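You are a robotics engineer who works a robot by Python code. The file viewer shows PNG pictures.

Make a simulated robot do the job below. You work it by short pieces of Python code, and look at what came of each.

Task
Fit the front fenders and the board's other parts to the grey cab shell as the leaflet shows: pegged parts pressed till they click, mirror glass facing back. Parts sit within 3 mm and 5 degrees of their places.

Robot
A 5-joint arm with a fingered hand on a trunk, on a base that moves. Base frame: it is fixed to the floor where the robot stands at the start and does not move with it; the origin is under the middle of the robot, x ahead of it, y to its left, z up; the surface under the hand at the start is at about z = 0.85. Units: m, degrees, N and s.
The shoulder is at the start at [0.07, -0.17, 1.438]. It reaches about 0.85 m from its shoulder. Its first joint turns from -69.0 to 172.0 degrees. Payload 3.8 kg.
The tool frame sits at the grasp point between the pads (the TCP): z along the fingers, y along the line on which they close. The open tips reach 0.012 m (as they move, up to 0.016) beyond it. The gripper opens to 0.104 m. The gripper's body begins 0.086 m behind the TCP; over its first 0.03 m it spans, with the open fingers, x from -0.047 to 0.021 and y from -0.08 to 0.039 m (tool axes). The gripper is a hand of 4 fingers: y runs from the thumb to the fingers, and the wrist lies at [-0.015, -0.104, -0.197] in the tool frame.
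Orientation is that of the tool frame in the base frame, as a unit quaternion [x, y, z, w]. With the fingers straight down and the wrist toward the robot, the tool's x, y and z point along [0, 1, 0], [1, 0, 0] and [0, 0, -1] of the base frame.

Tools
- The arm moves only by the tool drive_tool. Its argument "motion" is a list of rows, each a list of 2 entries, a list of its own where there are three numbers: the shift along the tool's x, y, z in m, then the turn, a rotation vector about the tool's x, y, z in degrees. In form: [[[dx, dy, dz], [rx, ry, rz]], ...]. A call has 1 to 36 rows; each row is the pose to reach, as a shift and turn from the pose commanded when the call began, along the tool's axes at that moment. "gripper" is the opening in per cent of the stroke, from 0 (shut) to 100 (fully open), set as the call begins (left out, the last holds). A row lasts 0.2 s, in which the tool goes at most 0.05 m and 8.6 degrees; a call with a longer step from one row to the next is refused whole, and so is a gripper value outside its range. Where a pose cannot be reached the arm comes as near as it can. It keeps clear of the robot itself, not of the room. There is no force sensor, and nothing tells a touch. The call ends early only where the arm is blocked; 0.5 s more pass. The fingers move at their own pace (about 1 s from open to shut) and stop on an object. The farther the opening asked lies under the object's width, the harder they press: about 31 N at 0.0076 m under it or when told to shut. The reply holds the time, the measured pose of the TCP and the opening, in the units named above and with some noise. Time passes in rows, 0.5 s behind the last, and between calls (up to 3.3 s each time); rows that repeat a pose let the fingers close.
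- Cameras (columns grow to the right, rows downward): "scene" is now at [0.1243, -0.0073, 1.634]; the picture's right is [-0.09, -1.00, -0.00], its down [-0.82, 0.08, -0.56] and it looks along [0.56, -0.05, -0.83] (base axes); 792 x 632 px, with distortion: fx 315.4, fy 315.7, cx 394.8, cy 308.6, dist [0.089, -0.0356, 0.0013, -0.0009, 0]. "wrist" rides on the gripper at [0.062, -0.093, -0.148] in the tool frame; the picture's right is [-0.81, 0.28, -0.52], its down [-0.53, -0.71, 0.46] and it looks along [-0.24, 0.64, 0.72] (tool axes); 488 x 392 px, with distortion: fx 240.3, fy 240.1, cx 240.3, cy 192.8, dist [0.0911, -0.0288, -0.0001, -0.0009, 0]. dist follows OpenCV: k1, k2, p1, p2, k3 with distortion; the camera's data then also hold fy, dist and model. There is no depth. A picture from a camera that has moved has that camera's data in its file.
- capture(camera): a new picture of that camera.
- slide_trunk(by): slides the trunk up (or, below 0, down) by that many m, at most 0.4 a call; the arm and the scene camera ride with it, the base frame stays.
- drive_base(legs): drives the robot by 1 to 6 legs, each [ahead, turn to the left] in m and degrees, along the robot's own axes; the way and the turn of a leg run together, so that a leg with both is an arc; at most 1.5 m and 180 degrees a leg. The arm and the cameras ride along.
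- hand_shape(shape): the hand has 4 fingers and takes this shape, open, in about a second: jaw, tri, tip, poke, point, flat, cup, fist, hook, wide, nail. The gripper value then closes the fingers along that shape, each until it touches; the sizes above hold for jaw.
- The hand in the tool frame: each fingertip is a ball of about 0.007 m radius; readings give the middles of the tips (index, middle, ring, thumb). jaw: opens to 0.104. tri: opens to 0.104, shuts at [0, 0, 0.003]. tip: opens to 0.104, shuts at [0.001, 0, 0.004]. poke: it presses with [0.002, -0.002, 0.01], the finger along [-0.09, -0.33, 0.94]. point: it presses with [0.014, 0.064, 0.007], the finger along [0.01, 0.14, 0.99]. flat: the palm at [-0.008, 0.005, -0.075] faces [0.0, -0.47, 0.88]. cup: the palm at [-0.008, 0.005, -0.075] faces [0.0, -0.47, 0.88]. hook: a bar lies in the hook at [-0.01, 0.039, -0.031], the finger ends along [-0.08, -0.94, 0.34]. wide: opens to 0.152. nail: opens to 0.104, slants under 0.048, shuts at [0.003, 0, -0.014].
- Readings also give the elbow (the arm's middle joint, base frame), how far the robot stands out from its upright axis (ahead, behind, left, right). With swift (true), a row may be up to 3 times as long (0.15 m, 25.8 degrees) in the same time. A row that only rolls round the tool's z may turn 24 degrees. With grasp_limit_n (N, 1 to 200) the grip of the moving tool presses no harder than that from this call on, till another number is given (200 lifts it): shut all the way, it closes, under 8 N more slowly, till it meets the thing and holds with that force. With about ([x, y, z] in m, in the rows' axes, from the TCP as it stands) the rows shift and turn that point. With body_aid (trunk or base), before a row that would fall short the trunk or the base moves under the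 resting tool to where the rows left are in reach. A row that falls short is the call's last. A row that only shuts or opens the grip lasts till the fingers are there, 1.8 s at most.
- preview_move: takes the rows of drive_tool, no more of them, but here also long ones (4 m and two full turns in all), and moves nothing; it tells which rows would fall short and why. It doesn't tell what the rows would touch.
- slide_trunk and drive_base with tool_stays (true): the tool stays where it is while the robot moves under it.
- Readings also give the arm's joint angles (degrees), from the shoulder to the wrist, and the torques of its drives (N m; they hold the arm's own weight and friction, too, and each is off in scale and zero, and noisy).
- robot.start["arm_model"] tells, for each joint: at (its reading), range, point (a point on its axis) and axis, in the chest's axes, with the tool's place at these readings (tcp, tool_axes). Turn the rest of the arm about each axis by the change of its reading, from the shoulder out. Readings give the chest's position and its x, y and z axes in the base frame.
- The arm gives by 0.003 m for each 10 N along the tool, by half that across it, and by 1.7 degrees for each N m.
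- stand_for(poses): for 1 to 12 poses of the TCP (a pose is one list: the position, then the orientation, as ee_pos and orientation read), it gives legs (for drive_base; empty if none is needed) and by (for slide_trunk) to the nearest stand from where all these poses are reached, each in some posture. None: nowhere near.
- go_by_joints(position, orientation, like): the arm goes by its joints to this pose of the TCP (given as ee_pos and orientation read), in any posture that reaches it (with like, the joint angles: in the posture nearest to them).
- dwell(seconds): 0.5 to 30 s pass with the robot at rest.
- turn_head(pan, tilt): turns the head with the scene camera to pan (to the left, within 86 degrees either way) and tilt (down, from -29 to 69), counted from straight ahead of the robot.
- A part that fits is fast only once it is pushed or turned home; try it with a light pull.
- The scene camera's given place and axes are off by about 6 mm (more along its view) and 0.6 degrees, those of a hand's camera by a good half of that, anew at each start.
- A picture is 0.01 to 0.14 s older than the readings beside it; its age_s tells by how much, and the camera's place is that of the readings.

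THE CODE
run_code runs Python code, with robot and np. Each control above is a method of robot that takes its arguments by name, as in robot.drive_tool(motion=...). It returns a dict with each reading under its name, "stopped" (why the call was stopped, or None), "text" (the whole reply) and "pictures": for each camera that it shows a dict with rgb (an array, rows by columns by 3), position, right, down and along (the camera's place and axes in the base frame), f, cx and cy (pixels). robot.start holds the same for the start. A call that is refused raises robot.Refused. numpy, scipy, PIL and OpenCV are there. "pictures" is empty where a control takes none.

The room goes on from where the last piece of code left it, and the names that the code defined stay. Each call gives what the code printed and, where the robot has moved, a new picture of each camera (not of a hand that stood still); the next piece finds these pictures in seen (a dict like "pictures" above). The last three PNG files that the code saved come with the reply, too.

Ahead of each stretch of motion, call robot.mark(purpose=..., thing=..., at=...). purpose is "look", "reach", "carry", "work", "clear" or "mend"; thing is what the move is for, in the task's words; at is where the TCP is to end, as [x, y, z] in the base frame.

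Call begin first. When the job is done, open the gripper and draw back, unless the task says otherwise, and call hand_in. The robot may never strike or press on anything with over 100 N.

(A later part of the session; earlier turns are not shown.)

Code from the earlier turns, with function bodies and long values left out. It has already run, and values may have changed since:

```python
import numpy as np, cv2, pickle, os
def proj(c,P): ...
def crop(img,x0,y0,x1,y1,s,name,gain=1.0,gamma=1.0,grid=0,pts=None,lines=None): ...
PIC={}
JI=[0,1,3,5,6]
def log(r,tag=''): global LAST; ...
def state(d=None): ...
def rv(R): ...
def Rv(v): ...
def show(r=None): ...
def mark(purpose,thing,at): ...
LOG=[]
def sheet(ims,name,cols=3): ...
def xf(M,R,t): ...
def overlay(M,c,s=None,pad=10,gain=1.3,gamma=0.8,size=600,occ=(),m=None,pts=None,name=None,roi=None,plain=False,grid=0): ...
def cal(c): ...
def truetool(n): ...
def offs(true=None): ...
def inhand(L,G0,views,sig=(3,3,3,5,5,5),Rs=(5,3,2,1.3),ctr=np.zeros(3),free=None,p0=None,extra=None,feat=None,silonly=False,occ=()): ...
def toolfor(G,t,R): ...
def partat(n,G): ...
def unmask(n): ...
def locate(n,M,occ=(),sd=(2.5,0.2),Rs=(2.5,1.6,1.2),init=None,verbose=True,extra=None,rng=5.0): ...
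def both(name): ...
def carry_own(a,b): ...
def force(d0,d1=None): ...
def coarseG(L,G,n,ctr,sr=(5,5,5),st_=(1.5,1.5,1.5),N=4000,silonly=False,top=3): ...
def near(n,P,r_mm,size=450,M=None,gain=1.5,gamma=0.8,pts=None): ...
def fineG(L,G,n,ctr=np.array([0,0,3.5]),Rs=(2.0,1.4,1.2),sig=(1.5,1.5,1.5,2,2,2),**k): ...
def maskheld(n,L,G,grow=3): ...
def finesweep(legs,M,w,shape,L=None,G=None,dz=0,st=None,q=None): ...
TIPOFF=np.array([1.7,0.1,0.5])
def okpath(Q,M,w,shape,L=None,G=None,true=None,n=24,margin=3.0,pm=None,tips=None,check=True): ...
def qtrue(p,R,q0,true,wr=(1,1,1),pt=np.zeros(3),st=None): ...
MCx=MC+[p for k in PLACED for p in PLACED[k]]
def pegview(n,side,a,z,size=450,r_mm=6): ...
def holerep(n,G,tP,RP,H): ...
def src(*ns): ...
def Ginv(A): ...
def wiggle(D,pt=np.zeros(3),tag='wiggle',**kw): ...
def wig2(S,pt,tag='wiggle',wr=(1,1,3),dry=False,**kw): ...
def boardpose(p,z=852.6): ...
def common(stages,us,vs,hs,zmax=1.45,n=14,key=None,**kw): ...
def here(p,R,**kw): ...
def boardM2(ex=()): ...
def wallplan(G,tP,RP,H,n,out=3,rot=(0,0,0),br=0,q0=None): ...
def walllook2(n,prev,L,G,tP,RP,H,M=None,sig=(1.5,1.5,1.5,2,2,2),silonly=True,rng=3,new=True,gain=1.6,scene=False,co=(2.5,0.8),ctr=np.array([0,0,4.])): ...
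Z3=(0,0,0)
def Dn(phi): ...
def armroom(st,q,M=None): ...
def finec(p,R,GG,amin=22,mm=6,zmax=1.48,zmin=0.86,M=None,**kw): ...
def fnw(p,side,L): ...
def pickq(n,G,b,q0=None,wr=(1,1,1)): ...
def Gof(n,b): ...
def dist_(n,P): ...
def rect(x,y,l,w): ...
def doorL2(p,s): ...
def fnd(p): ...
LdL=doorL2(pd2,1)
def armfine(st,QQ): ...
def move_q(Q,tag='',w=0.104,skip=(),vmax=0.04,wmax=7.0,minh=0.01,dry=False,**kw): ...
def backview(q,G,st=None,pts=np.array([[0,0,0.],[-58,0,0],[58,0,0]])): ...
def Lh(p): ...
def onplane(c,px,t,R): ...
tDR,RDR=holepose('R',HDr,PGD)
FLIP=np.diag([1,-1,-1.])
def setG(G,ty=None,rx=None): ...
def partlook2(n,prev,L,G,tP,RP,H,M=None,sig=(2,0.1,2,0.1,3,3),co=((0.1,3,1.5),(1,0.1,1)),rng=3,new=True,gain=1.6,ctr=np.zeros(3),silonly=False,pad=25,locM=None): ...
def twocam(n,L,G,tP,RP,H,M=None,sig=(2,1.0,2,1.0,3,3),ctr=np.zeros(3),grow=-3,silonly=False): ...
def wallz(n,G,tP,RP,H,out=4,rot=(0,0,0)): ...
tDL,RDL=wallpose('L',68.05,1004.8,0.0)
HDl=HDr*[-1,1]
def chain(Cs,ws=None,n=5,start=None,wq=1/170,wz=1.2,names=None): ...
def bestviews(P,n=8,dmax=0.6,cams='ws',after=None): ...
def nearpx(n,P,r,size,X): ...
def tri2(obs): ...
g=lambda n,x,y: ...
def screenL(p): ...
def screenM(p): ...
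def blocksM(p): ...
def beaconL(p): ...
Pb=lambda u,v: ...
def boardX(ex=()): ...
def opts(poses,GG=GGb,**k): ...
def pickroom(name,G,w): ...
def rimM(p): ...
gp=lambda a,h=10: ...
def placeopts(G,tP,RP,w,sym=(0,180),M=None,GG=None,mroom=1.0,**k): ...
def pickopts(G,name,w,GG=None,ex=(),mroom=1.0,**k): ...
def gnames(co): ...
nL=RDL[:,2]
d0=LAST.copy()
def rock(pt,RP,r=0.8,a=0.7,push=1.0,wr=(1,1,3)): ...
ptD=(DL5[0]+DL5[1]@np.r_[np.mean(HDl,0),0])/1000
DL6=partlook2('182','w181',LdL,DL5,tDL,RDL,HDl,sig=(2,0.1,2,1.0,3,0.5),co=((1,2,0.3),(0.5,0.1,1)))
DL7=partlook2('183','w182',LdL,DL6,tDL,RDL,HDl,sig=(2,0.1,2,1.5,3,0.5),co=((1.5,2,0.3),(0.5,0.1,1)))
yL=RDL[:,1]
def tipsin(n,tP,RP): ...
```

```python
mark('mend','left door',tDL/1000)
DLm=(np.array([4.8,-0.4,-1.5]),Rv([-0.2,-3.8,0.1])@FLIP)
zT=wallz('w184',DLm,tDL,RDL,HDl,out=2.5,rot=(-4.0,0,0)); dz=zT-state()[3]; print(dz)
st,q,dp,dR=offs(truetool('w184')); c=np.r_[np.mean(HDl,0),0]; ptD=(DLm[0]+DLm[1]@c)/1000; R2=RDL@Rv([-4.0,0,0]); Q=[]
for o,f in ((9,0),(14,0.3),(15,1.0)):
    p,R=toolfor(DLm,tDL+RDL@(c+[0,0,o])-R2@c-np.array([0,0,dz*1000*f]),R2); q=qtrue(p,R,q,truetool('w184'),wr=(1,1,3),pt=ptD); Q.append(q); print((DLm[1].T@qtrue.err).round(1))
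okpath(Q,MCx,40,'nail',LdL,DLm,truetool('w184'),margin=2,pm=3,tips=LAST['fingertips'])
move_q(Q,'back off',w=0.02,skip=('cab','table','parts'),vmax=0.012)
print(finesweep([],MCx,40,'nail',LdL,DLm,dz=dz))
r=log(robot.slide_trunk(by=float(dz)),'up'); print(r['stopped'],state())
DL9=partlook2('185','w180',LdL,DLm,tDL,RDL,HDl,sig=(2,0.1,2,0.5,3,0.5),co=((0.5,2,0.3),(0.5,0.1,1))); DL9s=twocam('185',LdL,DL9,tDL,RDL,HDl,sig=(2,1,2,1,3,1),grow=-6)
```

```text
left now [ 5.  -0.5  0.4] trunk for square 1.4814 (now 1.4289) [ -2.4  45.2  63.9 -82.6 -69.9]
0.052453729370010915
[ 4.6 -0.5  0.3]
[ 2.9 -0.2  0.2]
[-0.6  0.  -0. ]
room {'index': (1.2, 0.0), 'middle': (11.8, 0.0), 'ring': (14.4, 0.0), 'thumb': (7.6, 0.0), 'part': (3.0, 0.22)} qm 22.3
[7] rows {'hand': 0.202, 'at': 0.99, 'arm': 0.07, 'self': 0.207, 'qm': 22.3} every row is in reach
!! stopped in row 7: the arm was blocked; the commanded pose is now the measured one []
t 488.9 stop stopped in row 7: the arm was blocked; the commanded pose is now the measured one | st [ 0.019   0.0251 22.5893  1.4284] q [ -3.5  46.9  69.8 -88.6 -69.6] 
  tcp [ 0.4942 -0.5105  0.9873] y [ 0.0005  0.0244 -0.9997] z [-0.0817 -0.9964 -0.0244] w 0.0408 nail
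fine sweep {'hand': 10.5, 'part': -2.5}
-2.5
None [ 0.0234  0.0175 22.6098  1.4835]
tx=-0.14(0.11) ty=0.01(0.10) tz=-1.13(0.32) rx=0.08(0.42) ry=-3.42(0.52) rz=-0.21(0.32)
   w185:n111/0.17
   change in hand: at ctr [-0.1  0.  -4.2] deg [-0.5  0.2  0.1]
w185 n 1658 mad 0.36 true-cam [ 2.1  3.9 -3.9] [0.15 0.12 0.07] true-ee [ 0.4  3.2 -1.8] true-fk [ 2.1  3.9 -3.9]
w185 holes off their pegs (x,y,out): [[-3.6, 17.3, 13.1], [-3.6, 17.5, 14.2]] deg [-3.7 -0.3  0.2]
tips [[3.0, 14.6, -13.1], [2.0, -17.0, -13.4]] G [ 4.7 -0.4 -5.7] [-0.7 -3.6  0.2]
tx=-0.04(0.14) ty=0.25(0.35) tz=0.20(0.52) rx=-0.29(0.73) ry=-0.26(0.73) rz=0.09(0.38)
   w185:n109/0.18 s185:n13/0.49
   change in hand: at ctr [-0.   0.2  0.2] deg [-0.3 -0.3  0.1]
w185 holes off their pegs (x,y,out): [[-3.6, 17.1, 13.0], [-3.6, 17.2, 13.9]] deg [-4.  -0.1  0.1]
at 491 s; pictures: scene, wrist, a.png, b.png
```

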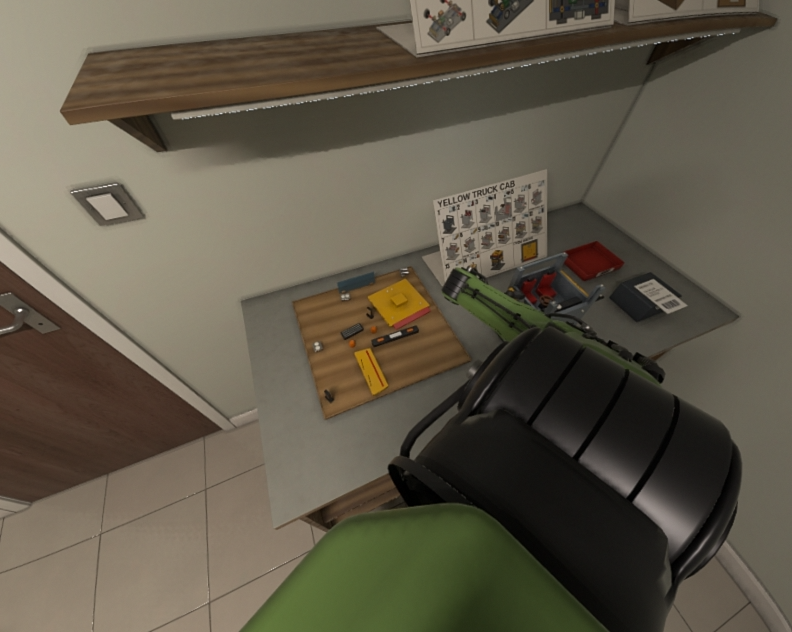

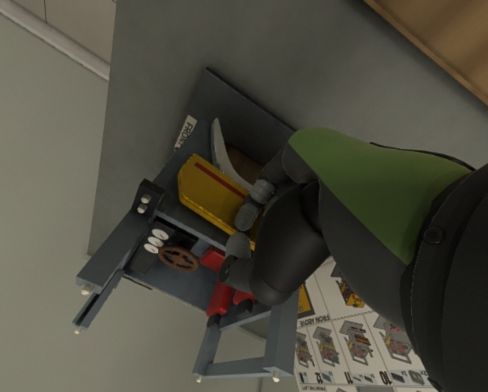

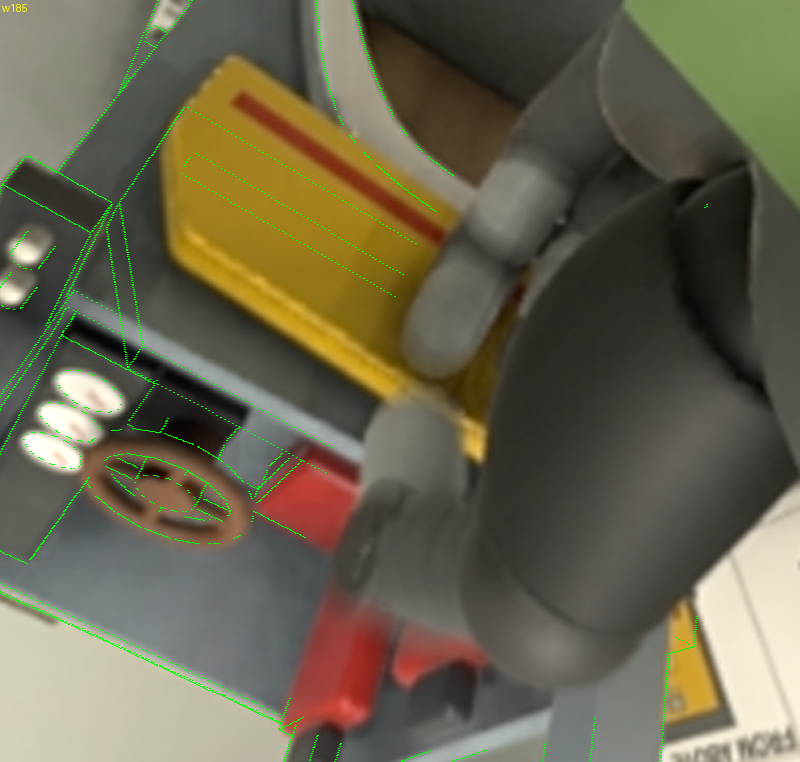

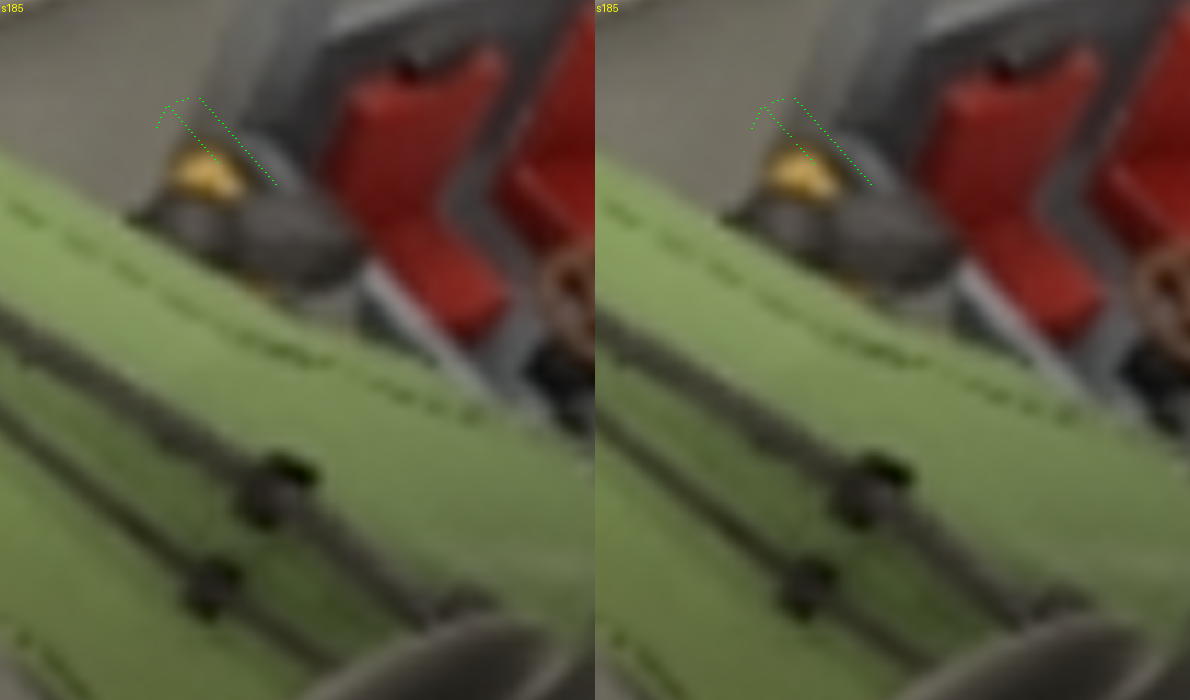

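```python
both('186'); show(); print((np.array(LAST['fingertips'])*1000).round(1)[[0,3]].tolist())
for d in LOG[-4:]: print(d['tag'],d['t'],d['gripper_width'],np.array(d['joint torques'])[JI],force(d0,d))
sheet([crop(cal('w186'),60,60,400,392,2.6,None,1.6,0.8),crop(cal('s186'),440,220,640,380,5,None,1.3,0.8)],'/workdir/a.png',2)
```

```text
t 490.7 stop None | st [ 0.0234  0.0175 22.6098  1.4835] q [ -3.   45.9  67.8 -86.6 -69.8] 
  tcp [ 0.4972 -0.5139  1.0233] y [-0.0054  0.053  -0.9986] z [-0.0817 -0.9953 -0.0523] w 0.0164 nail
[[3.0, 14.6, -13.1], [2.0, -17.0, -13.4]]
wiggle 485.9 0.038 [ 3.42 10.82  0.02 -0.15  0.02] [-0.8 -6.7 -1.5]
wiggle 486.9 0.0381 [ 3.52 10.06  0.26  0.35  0.04] [ 0.7 -6.7 -3.7]
back off 488.9 0.0408 [-1.08 -0.82 -2.14  2.47  0.38] [  1.7  -9.4 -28.5]
up 490.7 0.0164 [ 5.79  9.18  2.2  -0.15  0.06] [-0.3  1.4  0.9]
at 491 s; pictures: a.png
```

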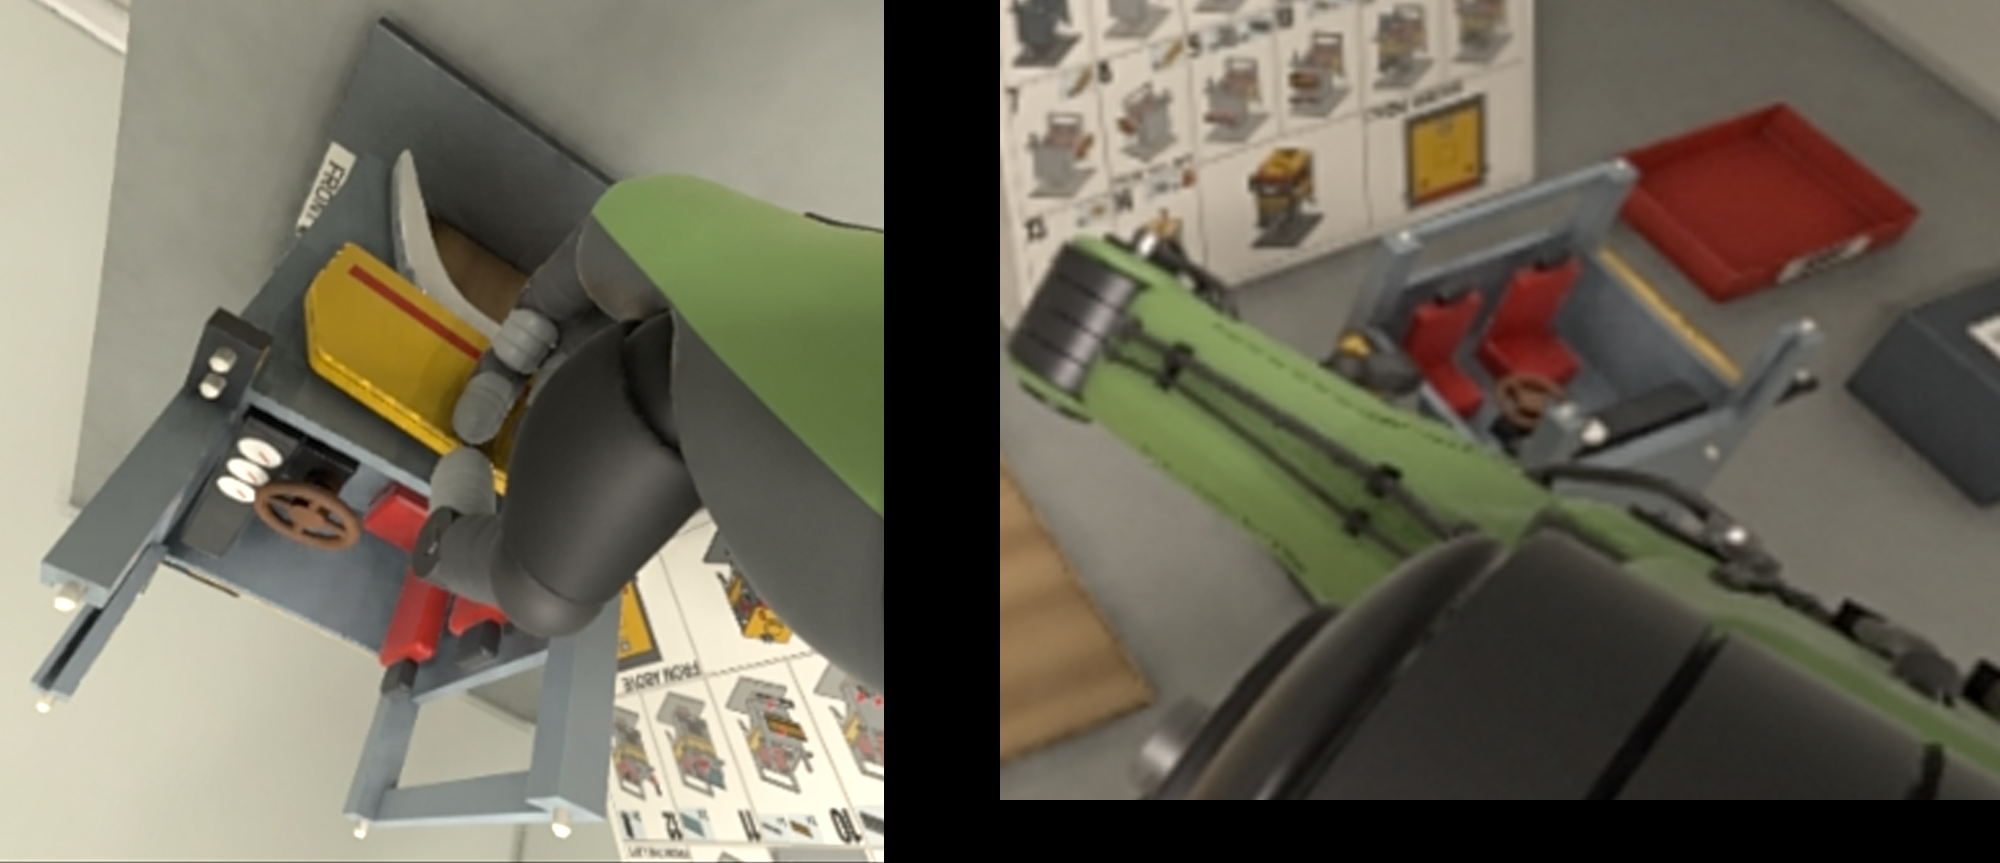

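```python
rd=PIC['w186']['read']; print(rd['t'],rd['gripper_width'],(np.array(rd['fingertips'])*1000).round(1).tolist())
PIC['w186']['own']=carry_own('w185','w186'); unmask('w186')
Gx=Gof('w186',(tDL+RDL@np.array([0,-6,8.]),RDL@Rv([10,0,0])))
Gx=coarseG(LdL,Gx,'w186',Gx[0],(7,3,3),(3,2,3),N=8000); Gx=fineG(LdL,Gx,'w186',ctr=Gx[0],sig=(2,2,2,3,3,3))
maskheld('w186',LdL,Gx); locate('w186',MCx,init=PIC['w186']['own'],rng=2); unmask('w186')
t_,R_=partat('w186',Gx); print('door',((t_-tDL)@RDL).round(1),rv(RDL.T@R_).round(1))
V=np.array([[x,y,z] for x in (-50,0,44) for y in (-21.7,21.7) for z in (0,8.67)]); print(((t_+V@R_.T-tDL)@RDL).round(1).tolist())
print(tipsin('w186',tDL,RDL),tipsin('w186',t_,R_))
overlay(MCx+xf(LdL,R_,t_),'w186',size=1100,gain=1.8,roi=(130,100,300,290)).save('/workdir/a.png')
```

```text
490.7 0.0164 [[3.0, 14.6, -13.1], [-7.7, -4.6, -50.3], [-24.8, -6.7, -56.6], [2.0, -17.0, -13.4]]
tx=-0.61(0.09) ty=-0.43(0.50) tz=-0.45(0.60) rx=-0.75(0.31) ry=-1.31(0.53) rz=0.97(0.41)
   w186:n368/0.17
   change in hand: at ctr [-0.6 -0.4 -0.4] deg [-0.8 -1.3  1. ]
w186 n 1825 mad 0.30 true-cam [ 1.9  3.8 -3.8] [0.07 0.1  0.09] true-ee [ 0.2  3.1 -1.7] true-fk [ 1.9  3.8 -3.8]
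door [-2.1 -4.6  6.6] [ 0.6  1.5 -6.4]
[[-54.3, -20.6, 7.8], [-54.0, -20.7, 16.4], [-49.4, 22.5, 8.2], [-49.2, 22.4, 16.8], [-4.6, -26.2, 6.4], [-4.4, -26.3, 15.1], [0.3, 16.9, 6.8], [0.5, 16.8, 15.5], [39.1, -31.1, 5.2], [39.3, -31.2, 13.9], [44.0, 12.0, 5.6], [44.2, 11.9, 14.3]]
([-7.7, 16.8, 7.6], [[-3.8, 2.8, 21.2], [-5.0, 34.4, 19.9]], [-2.9, -3.9, 0.5]) ([-7.9, 20.7, 0.6], [[-2.8, 7.4, 14.5], [-7.5, 38.6, 12.7]], [-3.3, -5.6, 6.9])
at 491 s; pictures: a.png
```

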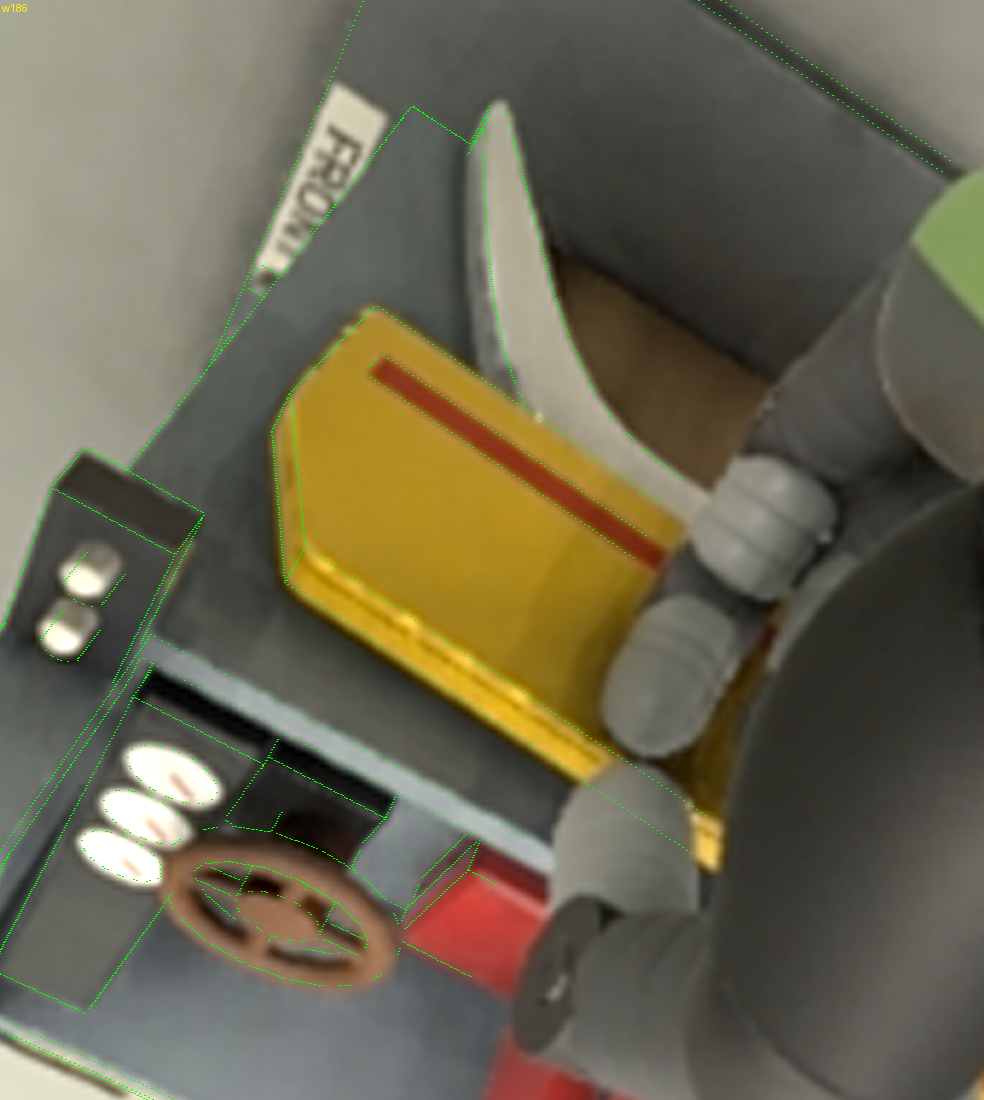

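```python
r=log(robot.dwell(seconds=0.5),'dwell'); print(r['t'],r['gripper_width'],(np.array(r['fingertips'])*1000).round(1).tolist(),force(d0))
def doorlook(n,prev,tp,Rp,L=None,sr=(4,2,3),st_=(2,1.5,2),tP=None,RP=None,roi=(130,100,300,300)):
    L=LdL if L is None else L; tP=tDL if tP is None else tP; RP=RDL if RP is None else RP
    both(n); w='w'+n; PIC[w]['own']=carry_own(prev,w); unmask(w)
    G=Gof(w,(tp,Rp)); maskheld(w,L,G,grow=6); locate(w,MCx,init=PIC[w]['own'],rng=3); unmask(w); G=Gof(w,(tp,Rp))
    G=coarseG(L,G,w,G[0],sr,st_,N=5000); G=inhand(L,G,[w],ctr=G[0],sig=(2,1,1,3,3,3),Rs=(2,1.4,1.2))
    t,R=partat(w,G); print('part',((t-tP)@RP).round(1),rv(RP.T@R).round(1),'\n hand/wall',tipsin(w,tP,RP),'\n hand/part',tipsin(w,t,R))
    overlay(MCx+xf(L,R,t),w,size=900,gain=1.8,roi=roi).save('/workdir/a.png'); return t,R
tq,Rq=doorlook('187','w186',t_,R_)
```

```text
491.7 0.0 [[3.1, 4.7, -13.1], [-8.1, -4.1, -47.9], [-24.9, -6.9, -54.9], [2.0, -7.9, -14.3]] [-0.6  1.1 -0.3]
w187 n 1938 mad 0.28 true-cam [ 1.2  1.9 -2.3] [0.05 0.16 0.09] true-ee [ 0.9  3.  -3.9] true-fk [ 1.2  1.9 -2.3]
tx=-0.45(0.10) ty=0.12(0.42) tz=-0.17(0.50) rx=-0.95(0.28) ry=-0.66(0.51) rz=-0.09(0.41)
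   w187:n356/0.18
part [-1.9 -4.4  6.9] [-0.3  2.2 -6.8] 
 hand/wall ([-7.9, 16.8, 7.6], [[-3.9, 12.7, 20.7], [-5.2, 25.3, 21.2]], [-2.9, -3.9, 0.5]) 
 hand/part ([-8.4, 20.3, 0.5], [[-4.5, 16.6, 13.8], [-7.3, 29.0, 14.2]], [-2.4, -6.3, 7.2])
at 492 s; pictures: scene, wrist, a.png
```

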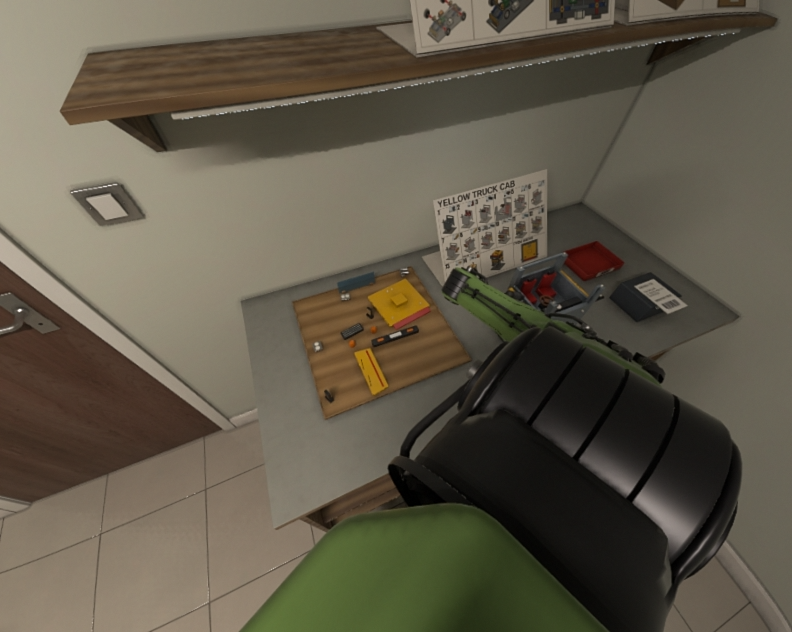

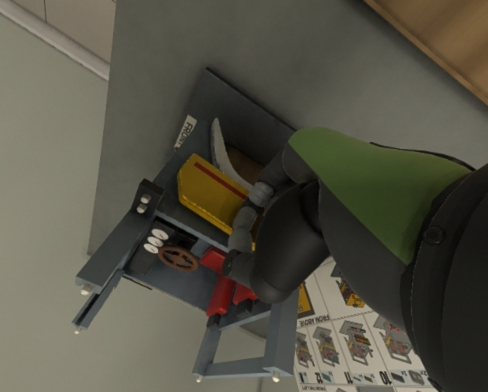

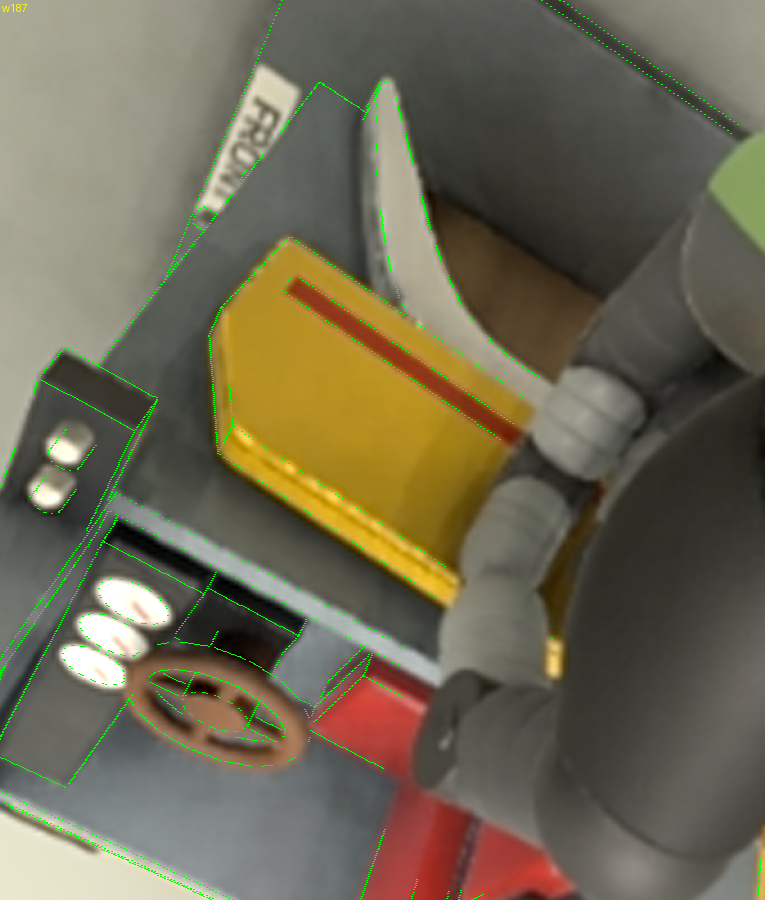

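```python
for nm in ['wig2','grip','doorlook','tipsin','partlook2','force','mark','both','show']:
    try: src(nm)
    except Exception as e: print(nm,e)
```

```text
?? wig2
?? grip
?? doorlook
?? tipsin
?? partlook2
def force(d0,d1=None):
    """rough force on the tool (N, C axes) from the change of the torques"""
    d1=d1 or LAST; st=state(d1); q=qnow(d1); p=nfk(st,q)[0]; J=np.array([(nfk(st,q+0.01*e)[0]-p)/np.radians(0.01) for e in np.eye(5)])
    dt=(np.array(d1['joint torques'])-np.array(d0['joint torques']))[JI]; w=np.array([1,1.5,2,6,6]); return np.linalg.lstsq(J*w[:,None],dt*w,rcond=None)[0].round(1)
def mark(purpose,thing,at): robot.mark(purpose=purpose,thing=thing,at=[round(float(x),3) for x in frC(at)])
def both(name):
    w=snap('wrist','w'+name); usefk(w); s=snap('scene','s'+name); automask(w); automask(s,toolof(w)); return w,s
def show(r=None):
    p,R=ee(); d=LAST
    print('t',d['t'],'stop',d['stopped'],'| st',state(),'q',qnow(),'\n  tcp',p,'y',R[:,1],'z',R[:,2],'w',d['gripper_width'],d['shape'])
at 492 s; pictures: none, as the robot has not moved
```

View /workdir

```text
1.9G	/workdir
528K	/workdir/a.png
16K	/workdir/all0.txt
16K	/workdir/all1.txt
16K	/workdir/all2.txt
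16K	/workdir/all3.txt
16K	/workdir/all4.txt
4.0K	/workdir/all5.txt
256K	/workdir/b.png
992K	/workdir/c.png
4.0K	/workdir/lib1.py
4.0K	/workdir/lib10.py
4.0K	/workdir/lib11.py
4.0K	/workdir/lib12.py
12K	/workdir/lib13.py
4.0K	/workdir/lib14.py
4.0K	/workdir/lib15.py
4.0K	/workdir/lib16.py
4.0K	/workdir/lib17.py
4.0K	/workdir/lib18.py
4.0K	/workdir/lib19.py
4.0K	/workdir/lib2.py
4.0K	/workdir/lib20.py
4.0K	/workdir/lib21.py
4.0K	/workdir/lib22.py
4.0K	/workdir/lib23.py
4.0K	/workdir/lib24.py
4.0K	/workdir/lib25.py
4.0K	/workdir/lib26.py
4.0K	/workdir/lib27.py
4.0K	/workdir/lib28.py
4.0K	/workdir/lib29.py
8.0K	/workdir/lib3.py
4.0K	/workdir/lib30.py
4.0K	/workdir/lib31.py
4.0K	/workdir/lib32.py
4.0K	/workdir/lib33.py
4.0K	/workdir/lib4.py
4.0K	/workdir/lib5.py
4.0K	/workdir/lib6.py
4.0K	/workdir/lib7.py
4.0K	/workdir/lib8.py
12K	/workdir/lib9.py
400K	/workdir/log.pkl
2.9M	/workdir/pic_s0.pkl
2.9M	/workdir/pic_s1.pkl
2.9M	/workdir/pic_s10.pkl
2.9M	/workdir/pic_s100.pkl
2.9M	/workdir/pic_s101.pkl
2.9M	/workdir/pic_s102.pkl
2.9M	/workdir/pic_s103.pkl
2.9M	/workdir/pic_s104.pkl
2.9M	/workdir/pic_s105.pkl
2.9M	/workdir/pic_s106.pkl
2.9M	/workdir/pic_s107.pkl
2.9M	/workdir/pic_s108.pkl
2.9M	/workdir/pic_s109.pkl
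2.9M	/workdir/pic_s11.pkl
2.9M	/workdir/pic_s110.pkl
2.9M	/workdir/pic_s111.pkl
2.9M	/workdir/pic_s112.pkl
2.9M	/workdir/pic_s113.pkl
2.9M	/workdir/pic_s114.pkl
2.9M	/workdir/pic_s115.pkl
2.9M	/workdir/pic_s116.pkl
2.9M	/workdir/pic_s117.pkl
2.9M	/workdir/pic_s118.pkl
2.9M	/workdir/pic_s119.pkl
2.9M	/workdir/pic_s12.pkl
2.9M	/workdir/pic_s120.pkl
2.9M	/workdir/pic_s121.pkl
2.9M	/workdir/pic_s122.pkl
2.9M	/workdir/pic_s123.pkl
2.9M	/workdir/pic_s124.pkl
2.9M	/workdir/pic_s125.pkl
2.9M	/workdir/pic_s126.pkl
2.9M	/workdir/pic_s127.pkl
2.9M	/workdir/pic_s128.pkl
2.9M	/workdir/pic_s129.pkl
2.9M	/workdir/pic_s13.pkl
2.9M	/workdir/pic_s130.pkl
2.9M	/workdir/pic_s131.pkl
2.9M	/workdir/pic_s132.pkl
2.9M	/workdir/pic_s133.pkl
2.9M	/workdir/pic_s134.pkl
2.9M	/workdir/pic_s135.pkl
2.9M	/workdir/pic_s136.pkl
2.9M	/workdir/pic_s137.pkl
2.9M	/workdir/pic_s138.pkl
2.9M	/workdir/pic_s139.pkl
2.9M	/workdir/pic_s14.pkl
2.9M	/workdir/pic_s140.pkl
2.9M	/workdir/pic_s141.pkl
2.9M	/workdir/pic_s142.pkl
2.9M	/workdir/pic_s143.pkl
2.9M	/workdir/pic_s144.pkl
2.9M	/workdir/pic_s145.pkl
2.9M	/workdir/pic_s146.pkl
2.9M	/workdir/pic_s147.pkl
2.9M	/workdir/pic_s148.pkl
2.9M	/workdir/pic_s149.pkl
2.9M	/workdir/pic_s15.pkl
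2.9M	/workdir/pic_s150.pkl
2.9M	/workdir/pic_s151.pkl
2.9M	/workdir/pic_s152.pkl
2.9M	/workdir/pic_s153.pkl
2.9M	/workdir/pic_s154.pkl
2.9M	/workdir/pic_s155.pkl
2.9M	/workdir/pic_s156.pkl
2.9M	/workdir/pic_s157.pkl
2.9M	/workdir/pic_s158.pkl
2.9M	/workdir/pic_s159.pkl
2.9M	/workdir/pic_s16.pkl
2.9M	/workdir/pic_s160.pkl
2.9M	/workdir/pic_s161.pkl
2.9M	/workdir/pic_s162.pkl
2.9M	/workdir/pic_s163.pkl
2.9M	/workdir/pic_s164.pkl
2.9M	/workdir/pic_s165.pkl
2.9M	/workdir/pic_s166.pkl
2.9M	/workdir/pic_s167.pkl
2.9M	/workdir/pic_s168.pkl
2.9M	/workdir/pic_s169.pkl
2.9M	/workdir/pic_s17.pkl
2.9M	/workdir/pic_s170.pkl
2.9M	/workdir/pic_s171.pkl
2.9M	/workdir/pic_s172.pkl
2.9M	/workdir/pic_s173.pkl
2.9M	/workdir/pic_s174.pkl
2.9M	/workdir/pic_s175.pkl
2.9M	/workdir/pic_s176.pkl
2.9M	/workdir/pic_s177.pkl
2.9M	/workdir/pic_s178.pkl
2.9M	/workdir/pic_s179.pkl
2.9M	/workdir/pic_s18.pkl
2.9M	/workdir/pic_s180.pkl
2.9M	/workdir/pic_s181.pkl
2.9M	/workdir/pic_s182.pkl
2.9M	/workdir/pic_s183.pkl
2.9M	/workdir/pic_s184.pkl
2.9M	/workdir/pic_s185.pkl
2.9M	/workdir/pic_s186.pkl
2.9M	/workdir/pic_s187.pkl
2.9M	/workdir/pic_s19.pkl
2.9M	/workdir/pic_s2.pkl
2.9M	/workdir/pic_s20.pkl
2.9M	/workdir/pic_s21.pkl
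2.9M	/workdir/pic_s22.pkl
2.9M	/workdir/pic_s23a.pkl
2.9M	/workdir/pic_s23b.pkl
2.9M	/workdir/pic_s24.pkl
2.9M	/workdir/pic_s25.pkl
2.9M	/workdir/pic_s26.pkl
2.9M	/workdir/pic_s27.pkl
2.9M	/workdir/pic_s28.pkl
2.9M	/workdir/pic_s29.pkl
2.9M	/workdir/pic_s3.pkl
2.9M	/workdir/pic_s30.pkl
2.9M	/workdir/pic_s31.pkl
2.9M	/workdir/pic_s32.pkl
2.9M	/workdir/pic_s33.pkl
2.9M	/workdir/pic_s34.pkl
2.9M	/workdir/pic_s35.pkl
2.9M	/workdir/pic_s36.pkl
2.9M	/workdir/pic_s37.pkl
2.9M	/workdir/pic_s38.pkl
2.9M	/workdir/pic_s39.pkl
2.9M	/workdir/pic_s4.pkl
2.9M	/workdir/pic_s40.pkl
2.9M	/workdir/pic_s41.pkl
2.9M	/workdir/pic_s42.pkl
2.9M	/workdir/pic_s43.pkl
2.9M	/workdir/pic_s44.pkl
2.9M	/workdir/pic_s45.pkl
2.9M	/workdir/pic_s46.pkl
2.9M	/workdir/pic_s47.pkl
2.9M	/workdir/pic_s48.pkl
2.9M	/workdir/pic_s49.pkl
2.9M	/workdir/pic_s5.pkl
2.9M	/workdir/pic_s50.pkl
2.9M	/workdir/pic_s51.pkl
2.9M	/workdir/pic_s52.pkl
2.9M	/workdir/pic_s53.pkl
2.9M	/workdir/pic_s54.pkl
2.9M	/workdir/pic_s55.pkl
2.9M	/workdir/pic_s56.pkl
2.9M	/workdir/pic_s57.pkl
2.9M	/workdir/pic_s58.pkl
2.9M	/workdir/pic_s59.pkl
2.9M	/workdir/pic_s6.pkl
2.9M	/workdir/pic_s60.pkl
2.9M	/workdir/pic_s61.pkl
2.9M	/workdir/pic_s62.pkl
2.9M	/workdir/pic_s63.pkl
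2.9M	/workdir/pic_s64.pkl
2.9M	/workdir/pic_s65.pkl
2.9M	/workdir/pic_s66.pkl
2.9M	/workdir/pic_s67.pkl
2.9M	/workdir/pic_s68.pkl
2.9M	/workdir/pic_s69.pkl
2.9M	/workdir/pic_s7.pkl
2.9M	/workdir/pic_s70.pkl
2.9M	/workdir/pic_s71.pkl
2.9M	/workdir/pic_s72.pkl
2.9M	/workdir/pic_s74.pkl
2.9M	/workdir/pic_s75.pkl
2.9M	/workdir/pic_s76.pkl
2.9M	/workdir/pic_s77.pkl
2.9M	/workdir/pic_s78.pkl
2.9M	/workdir/pic_s79.pkl
2.9M	/workdir/pic_s8.pkl
2.9M	/workdir/pic_s80.pkl
2.9M	/workdir/pic_s81.pkl
2.9M	/workdir/pic_s82.pkl
2.9M	/workdir/pic_s83.pkl
2.9M	/workdir/pic_s84.pkl
2.9M	/workdir/pic_s85.pkl
2.9M	/workdir/pic_s86.pkl
2.9M	/workdir/pic_s87.pkl
2.9M	/workdir/pic_s88.pkl
2.9M	/workdir/pic_s89.pkl
2.9M	/workdir/pic_s9.pkl
2.9M	/workdir/pic_s90.pkl
2.9M	/workdir/pic_s91.pkl
2.9M	/workdir/pic_s92.pkl
2.9M	/workdir/pic_s93.pkl
2.9M	/workdir/pic_s94.pkl
2.9M	/workdir/pic_s95.pkl
2.9M	/workdir/pic_s96.pkl
2.9M	/workdir/pic_s97.pkl
2.9M	/workdir/pic_s98.pkl
2.9M	/workdir/pic_s99.pkl
2.9M	/workdir/pic_s99b.pkl
1.1M	/workdir/pic_w0.pkl
1.1M	/workdir/pic_w1.pkl
1.1M	/workdir/pic_w10.pkl
1.1M	/workdir/pic_w100.pkl
1.1M	/workdir/pic_w101.pkl
1.1M	/workdir/pic_w102.pkl
1.1M	/workdir/pic_w103.pkl
1.1M	/workdir/pic_w104.pkl
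1.1M	/workdir/pic_w105.pkl
1.1M	/workdir/pic_w106.pkl
1.1M	/workdir/pic_w107.pkl
1.1M	/workdir/pic_w108.pkl
1.1M	/workdir/pic_w109.pkl
1.1M	/workdir/pic_w11.pkl
1.1M	/workdir/pic_w110.pkl
1.1M	/workdir/pic_w110b.pkl
1.1M	/workdir/pic_w111.pkl
1.1M	/workdir/pic_w112.pkl
1.1M	/workdir/pic_w113.pkl
1.1M	/workdir/pic_w114.pkl
1.1M	/workdir/pic_w115.pkl
1.1M	/workdir/pic_w116.pkl
1.1M	/workdir/pic_w117.pkl
1.1M	/workdir/pic_w118.pkl
1.1M	/workdir/pic_w119.pkl
1.1M	/workdir/pic_w12.pkl
1.1M	/workdir/pic_w120.pkl
1.1M	/workdir/pic_w121.pkl
1.1M	/workdir/pic_w122.pkl
1.1M	/workdir/pic_w123.pkl
1.1M	/workdir/pic_w124.pkl
1.1M	/workdir/pic_w125.pkl
1.1M	/workdir/pic_w126.pkl
1.1M	/workdir/pic_w127.pkl
1.1M	/workdir/pic_w128.pkl
1.1M	/workdir/pic_w129.pkl
1.1M	/workdir/pic_w13.pkl
1.1M	/workdir/pic_w130.pkl
1.1M	/workdir/pic_w131.pkl
1.1M	/workdir/pic_w131b.pkl
1.1M	/workdir/pic_w132.pkl
1.1M	/workdir/pic_w133.pkl
1.1M	/workdir/pic_w134.pkl
1.1M	/workdir/pic_w135.pkl
1.1M	/workdir/pic_w136.pkl
1.1M	/workdir/pic_w137.pkl
1.1M	/workdir/pic_w138.pkl
1.1M	/workdir/pic_w139.pkl
1.1M	/workdir/pic_w14.pkl
1.1M	/workdir/pic_w140.pkl
1.1M	/workdir/pic_w141.pkl
1.1M	/workdir/pic_w142.pkl
1.1M	/workdir/pic_w143.pkl
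1.1M	/workdir/pic_w144.pkl
1.1M	/workdir/pic_w145.pkl
1.1M	/workdir/pic_w146.pkl
1.1M	/workdir/pic_w147.pkl
1.1M	/workdir/pic_w148.pkl
1.1M	/workdir/pic_w149.pkl
1.1M	/workdir/pic_w15.pkl
1.1M	/workdir/pic_w150.pkl
1.1M	/workdir/pic_w151.pkl
1.1M	/workdir/pic_w152.pkl
1.1M	/workdir/pic_w153.pkl
1.1M	/workdir/pic_w154.pkl
1.1M	/workdir/pic_w155.pkl
1.1M	/workdir/pic_w156.pkl
1.1M	/workdir/pic_w157.pkl
1.1M	/workdir/pic_w158.pkl
1.1M	/workdir/pic_w159.pkl
1.1M	/workdir/pic_w16.pkl
1.1M	/workdir/pic_w160.pkl
1.1M	/workdir/pic_w161.pkl
1.1M	/workdir/pic_w162.pkl
1.1M	/workdir/pic_w163.pkl
1.1M	/workdir/pic_w164.pkl
1.1M	/workdir/pic_w165.pkl
1.1M	/workdir/pic_w166.pkl
1.1M	/workdir/pic_w167.pkl
1.1M	/workdir/pic_w168.pkl
1.1M	/workdir/pic_w169.pkl
1.1M	/workdir/pic_w17.pkl
1.1M	/workdir/pic_w170.pkl
1.1M	/workdir/pic_w171.pkl
1.1M	/workdir/pic_w172.pkl
1.1M	/workdir/pic_w173.pkl
1.1M	/workdir/pic_w174.pkl
1.1M	/workdir/pic_w175.pkl
1.1M	/workdir/pic_w176.pkl
1.1M	/workdir/pic_w177.pkl
1.1M	/workdir/pic_w178.pkl
1.1M	/workdir/pic_w179.pkl
1.1M	/workdir/pic_w18.pkl
1.1M	/workdir/pic_w180.pkl
1.1M	/workdir/pic_w181.pkl
1.1M	/workdir/pic_w182.pkl
1.1M	/workdir/pic_w183.pkl
1.1M	/workdir/pic_w184.pkl
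1.1M	/workdir/pic_w185.pkl
1.1M	/workdir/pic_w186.pkl
1.1M	/workdir/pic_w187.pkl
1.1M	/workdir/pic_w19.pkl
1.1M	/workdir/pic_w2.pkl
1.1M	/workdir/pic_w20.pkl
1.1M	/workdir/pic_w21.pkl
1.1M	/workdir/pic_w22.pkl
1.1M	/workdir/pic_w23a.pkl
1.1M	/workdir/pic_w23b.pkl
1.1M	/workdir/pic_w24.pkl
1.1M	/workdir/pic_w25.pkl
1.1M	/workdir/pic_w26.pkl
1.1M	/workdir/pic_w27.pkl
1.1M	/workdir/pic_w28.pkl
1.1M	/workdir/pic_w29.pkl
1.1M	/workdir/pic_w3.pkl
1.1M	/workdir/pic_w30.pkl
1.1M	/workdir/pic_w31.pkl
1.1M	/workdir/pic_w32.pkl
1.1M	/workdir/pic_w33.pkl
1.1M	/workdir/pic_w34.pkl
1.1M	/workdir/pic_w35.pkl
1.1M	/workdir/pic_w36.pkl
1.1M	/workdir/pic_w37.pkl
1.1M	/workdir/pic_w38.pkl
1.1M	/workdir/pic_w39.pkl
1.1M	/workdir/pic_w4.pkl
1.1M	/workdir/pic_w40.pkl
1.1M	/workdir/pic_w41.pkl
1.1M	/workdir/pic_w42.pkl
1.1M	/workdir/pic_w43.pkl
1.1M	/workdir/pic_w44.pkl
1.1M	/workdir/pic_w45.pkl
1.1M	/workdir/pic_w46.pkl
1.1M	/workdir/pic_w47.pkl
1.1M	/workdir/pic_w48.pkl
1.1M	/workdir/pic_w49.pkl
1.1M	/workdir/pic_w5.pkl
1.1M	/workdir/pic_w50.pkl
1.1M	/workdir/pic_w51.pkl
1.1M	/workdir/pic_w52.pkl
1.1M	/workdir/pic_w53.pkl
1.1M	/workdir/pic_w54.pkl
1.1M	/workdir/pic_w55.pkl
1.1M	/workdir/pic_w56.pkl
1.1M	/workdir/pic_w57.pkl
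1.1M	/workdir/pic_w58.pkl
1.1M	/workdir/pic_w59.pkl
1.1M	/workdir/pic_w6.pkl
1.1M	/workdir/pic_w60.pkl
1.1M	/workdir/pic_w61.pkl
1.1M	/workdir/pic_w62.pkl
1.1M	/workdir/pic_w63.pkl
1.1M	/workdir/pic_w64.pkl
1.1M	/workdir/pic_w65.pkl
1.1M	/workdir/pic_w66.pkl
1.1M	/workdir/pic_w67.pkl
1.1M	/workdir/pic_w68.pkl
1.1M	/workdir/pic_w69.pkl
1.1M	/workdir/pic_w7.pkl
1.1M	/workdir/pic_w70.pkl
1.1M	/workdir/pic_w71.pkl
1.1M	/workdir/pic_w72.pkl
1.1M	/workdir/pic_w73.pkl
1.1M	/workdir/pic_w74.pkl
1.1M	/workdir/pic_w75.pkl
1.1M	/workdir/pic_w76.pkl
1.1M	/workdir/pic_w77.pkl
1.1M	/workdir/pic_w78.pkl
1.1M	/workdir/pic_w79.pkl
1.1M	/workdir/pic_w8.pkl
1.1M	/workdir/pic_w80.pkl
1.1M	/workdir/pic_w81.pkl
1.1M	/workdir/pic_w82.pkl
1.1M	/workdir/pic_w83.pkl
1.1M	/workdir/pic_w84.pkl
1.1M	/workdir/pic_w85.pkl
1.1M	/workdir/pic_w86.pkl
1.1M	/workdir/pic_w87.pkl
1.1M	/workdir/pic_w88.pkl
1.1M	/workdir/pic_w89.pkl
1.1M	/workdir/pic_w9.pkl
1.1M	/workdir/pic_w90.pkl
1.1M	/workdir/pic_w91.pkl
1.1M	/workdir/pic_w92.pkl
1.1M	/workdir/pic_w93.pkl
1.1M	/workdir/pic_w94.pkl
1.1M	/workdir/pic_w95.pkl
1.1M	/workdir/pic_w96.pkl
1.1M	/workdir/pic_w97.pkl
1.1M	/workdir/pic_w98.pkl
1.1M	/workdir/pic_w99.pkl
4.0K	/workdir/pics
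1.2G	/workdir/runs
1.2G	/workdir/runs/start0
```

```python
import inspect
w,s=both('188')
from PIL import Image
def upz(n,box,k,fn):
    im=Image.fromarray(PIC[n]['rgb'] if isinstance(n,str) else n['rgb']).crop(box); im=im.resize((int(im.width*k),int(im.height*k)),Image.LANCZOS); im.save(fn)
print(type(w), [k for k in (w.keys() if hasattr(w,'keys') else [])])
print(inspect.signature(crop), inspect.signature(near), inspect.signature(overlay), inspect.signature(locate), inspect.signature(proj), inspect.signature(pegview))
for nm in ['crop','near','overlay','snap']:
    src(nm)
```

```text
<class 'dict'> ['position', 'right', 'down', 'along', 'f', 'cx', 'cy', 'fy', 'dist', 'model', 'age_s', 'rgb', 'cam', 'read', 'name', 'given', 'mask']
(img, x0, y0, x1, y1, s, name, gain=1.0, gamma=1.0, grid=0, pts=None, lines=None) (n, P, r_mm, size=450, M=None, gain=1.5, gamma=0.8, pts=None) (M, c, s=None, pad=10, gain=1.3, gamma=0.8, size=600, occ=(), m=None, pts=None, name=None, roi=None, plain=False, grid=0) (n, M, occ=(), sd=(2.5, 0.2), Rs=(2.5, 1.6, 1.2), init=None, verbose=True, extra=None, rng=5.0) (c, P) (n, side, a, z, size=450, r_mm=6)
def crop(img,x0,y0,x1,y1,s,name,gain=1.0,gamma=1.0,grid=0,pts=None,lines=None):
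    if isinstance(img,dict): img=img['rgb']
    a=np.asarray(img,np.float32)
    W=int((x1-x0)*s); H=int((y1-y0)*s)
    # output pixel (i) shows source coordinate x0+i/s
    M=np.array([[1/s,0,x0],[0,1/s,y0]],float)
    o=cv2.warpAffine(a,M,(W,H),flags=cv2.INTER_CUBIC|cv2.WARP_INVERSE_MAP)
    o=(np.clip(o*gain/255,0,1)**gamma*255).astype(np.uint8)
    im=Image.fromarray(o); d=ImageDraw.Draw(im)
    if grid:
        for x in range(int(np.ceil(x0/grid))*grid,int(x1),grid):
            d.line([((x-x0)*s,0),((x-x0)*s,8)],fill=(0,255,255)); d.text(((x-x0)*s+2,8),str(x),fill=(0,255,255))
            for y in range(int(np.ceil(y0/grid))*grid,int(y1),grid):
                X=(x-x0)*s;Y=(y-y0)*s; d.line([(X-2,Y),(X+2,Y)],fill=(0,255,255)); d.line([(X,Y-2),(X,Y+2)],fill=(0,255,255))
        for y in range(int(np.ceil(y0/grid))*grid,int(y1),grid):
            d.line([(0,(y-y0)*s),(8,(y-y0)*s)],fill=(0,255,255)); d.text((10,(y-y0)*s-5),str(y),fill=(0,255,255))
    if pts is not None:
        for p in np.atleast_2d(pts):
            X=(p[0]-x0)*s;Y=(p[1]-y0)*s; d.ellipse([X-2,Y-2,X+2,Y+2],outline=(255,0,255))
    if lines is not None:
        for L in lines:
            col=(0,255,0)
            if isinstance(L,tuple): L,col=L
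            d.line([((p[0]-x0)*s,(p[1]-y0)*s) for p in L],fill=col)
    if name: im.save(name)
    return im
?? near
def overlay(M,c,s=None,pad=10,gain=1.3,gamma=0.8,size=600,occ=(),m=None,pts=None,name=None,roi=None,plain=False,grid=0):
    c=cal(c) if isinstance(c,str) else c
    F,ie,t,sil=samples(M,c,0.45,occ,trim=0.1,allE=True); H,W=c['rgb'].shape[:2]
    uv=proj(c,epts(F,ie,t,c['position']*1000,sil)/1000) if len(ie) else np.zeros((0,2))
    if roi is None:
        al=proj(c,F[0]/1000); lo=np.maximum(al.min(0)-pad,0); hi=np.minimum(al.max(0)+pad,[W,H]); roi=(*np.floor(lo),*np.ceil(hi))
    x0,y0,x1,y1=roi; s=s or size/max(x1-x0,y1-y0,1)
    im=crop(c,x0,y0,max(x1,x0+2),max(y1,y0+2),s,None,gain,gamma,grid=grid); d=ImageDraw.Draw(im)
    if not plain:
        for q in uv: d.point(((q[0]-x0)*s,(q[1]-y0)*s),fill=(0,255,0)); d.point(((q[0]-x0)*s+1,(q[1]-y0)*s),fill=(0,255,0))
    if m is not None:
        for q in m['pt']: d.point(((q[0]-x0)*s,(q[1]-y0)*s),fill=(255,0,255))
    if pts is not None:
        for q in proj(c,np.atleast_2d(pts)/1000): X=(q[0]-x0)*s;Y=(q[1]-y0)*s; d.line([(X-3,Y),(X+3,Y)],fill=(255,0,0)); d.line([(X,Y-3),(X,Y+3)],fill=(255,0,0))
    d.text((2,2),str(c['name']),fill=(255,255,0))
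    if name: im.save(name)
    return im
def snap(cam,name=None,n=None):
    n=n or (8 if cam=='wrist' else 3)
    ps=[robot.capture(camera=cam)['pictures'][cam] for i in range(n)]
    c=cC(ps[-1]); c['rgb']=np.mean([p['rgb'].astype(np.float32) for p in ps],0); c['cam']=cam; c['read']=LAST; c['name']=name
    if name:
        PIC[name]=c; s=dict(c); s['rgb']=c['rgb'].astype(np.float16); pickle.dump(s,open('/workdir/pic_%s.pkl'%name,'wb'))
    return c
at 492 s; pictures: none, as the robot has not moved
```

```python
crop(PIC['w188'],60,40,440,360,2.6,'/workdir/a.png',gain=1.5,gamma=0.8)
c=cal('s188'); uv=proj(c,np.array([tDL])/1000)[0]; print(uv)
crop(PIC['s188'],uv[0]-110,uv[1]-90,uv[0]+110,uv[1]+90,4.5,'/workdir/b.png',gain=1.3,gamma=0.8)
print(tq,Rq,tDL,RDL,HDl)
print(LdL if len(str(LdL))<1500 else str(LdL)[:1500])
src('xf'); src('prism')
```

```text
[523.4726 306.6094]
[ 491.6316 -511.46   1000.3925] [[-0.9926 -0.118  -0.0281]
 [-0.0277 -0.0054  0.9996]
 [-0.1181  0.993   0.0021]] [ 489.6214 -518.332  1004.8   ] [[-0.9999  0.      0.0111]
 [ 0.0111  0.      0.9999]
 [ 0.      1.      0.    ]] [[-29.6    5.95]
 [ 36.3   -5.9 ]]
[{'A': array([[-58.0235, -21.7047,   8.673 ],
       [ 58.0235, -21.7047,   8.673 ],
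       [ 58.0235,   2.0998,   8.673 ],
       [ 43.8569,  21.7047,   8.673 ],
       [-58.0235,  21.7047,   8.673 ],
       [-58.0235, -21.7047,   0.    ],
       [ 58.0235, -21.7047,   0.    ],
       [ 58.0235,   2.0998,   0.    ],
       [ 43.8569,  21.7047,   0.    ],
       [-58.0235,  21.7047,   0.    ],
       [-58.0235, -21.7047,   0.    ],
       [ 58.0235, -21.7047,   0.    ],
       [ 58.0235,   2.0998,   0.    ],
       [ 43.8569,  21.7047,   0.    ],
       [-58.0235,  21.7047,   0.    ]]), 'B': array([[ 58.0235, -21.7047,   8.673 ],
       [ 58.0235,   2.0998,   8.673 ],
       [ 43.8569,  21.7047,   8.673 ],
       [-58.0235,  21.7047,   8.673 ],
       [-58.0235, -21.7047,   8.673 ],
       [ 58.0235, -21.7047,   0.    ],
       [ 58.0235,   2.0998,   0.    ],
       [ 43.8569,  21.7047,   0.    ],
       [-58.0235,  21.7047,   0.    ],
       [-58.0235, -21.7047,   0.    ],
       [-58.0235, -21.7047,   8.673 ],
       [ 58.0235, -21.7047,   8.673 ],
       [ 58.0235,   2.0998,   8.673 ],
       [ 43.8569,  21.7047,   8.673 ],
       [-58.0235,  21.7047,   8.673 ]]), 'N1': array([[ 0.    ,  0.    ,  1.    ],
       [ 0.    ,  0.    ,  1.    ],
       [ 0.    ,  0.    ,  1.    ],
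       [ 0.    ,  0.    ,  1.    ],
       [ 0.    ,  0.    ,  1.    ],
       [ 0.    ,  0.    , -1.    ],
       [ 0.    ,  0.    , -1.    ],
       [ 0.    ,  0.    , -1.    ],
       [ 0.    ,  0.
(M, R, t)
at 492 s; pictures: a.png, b.png
```

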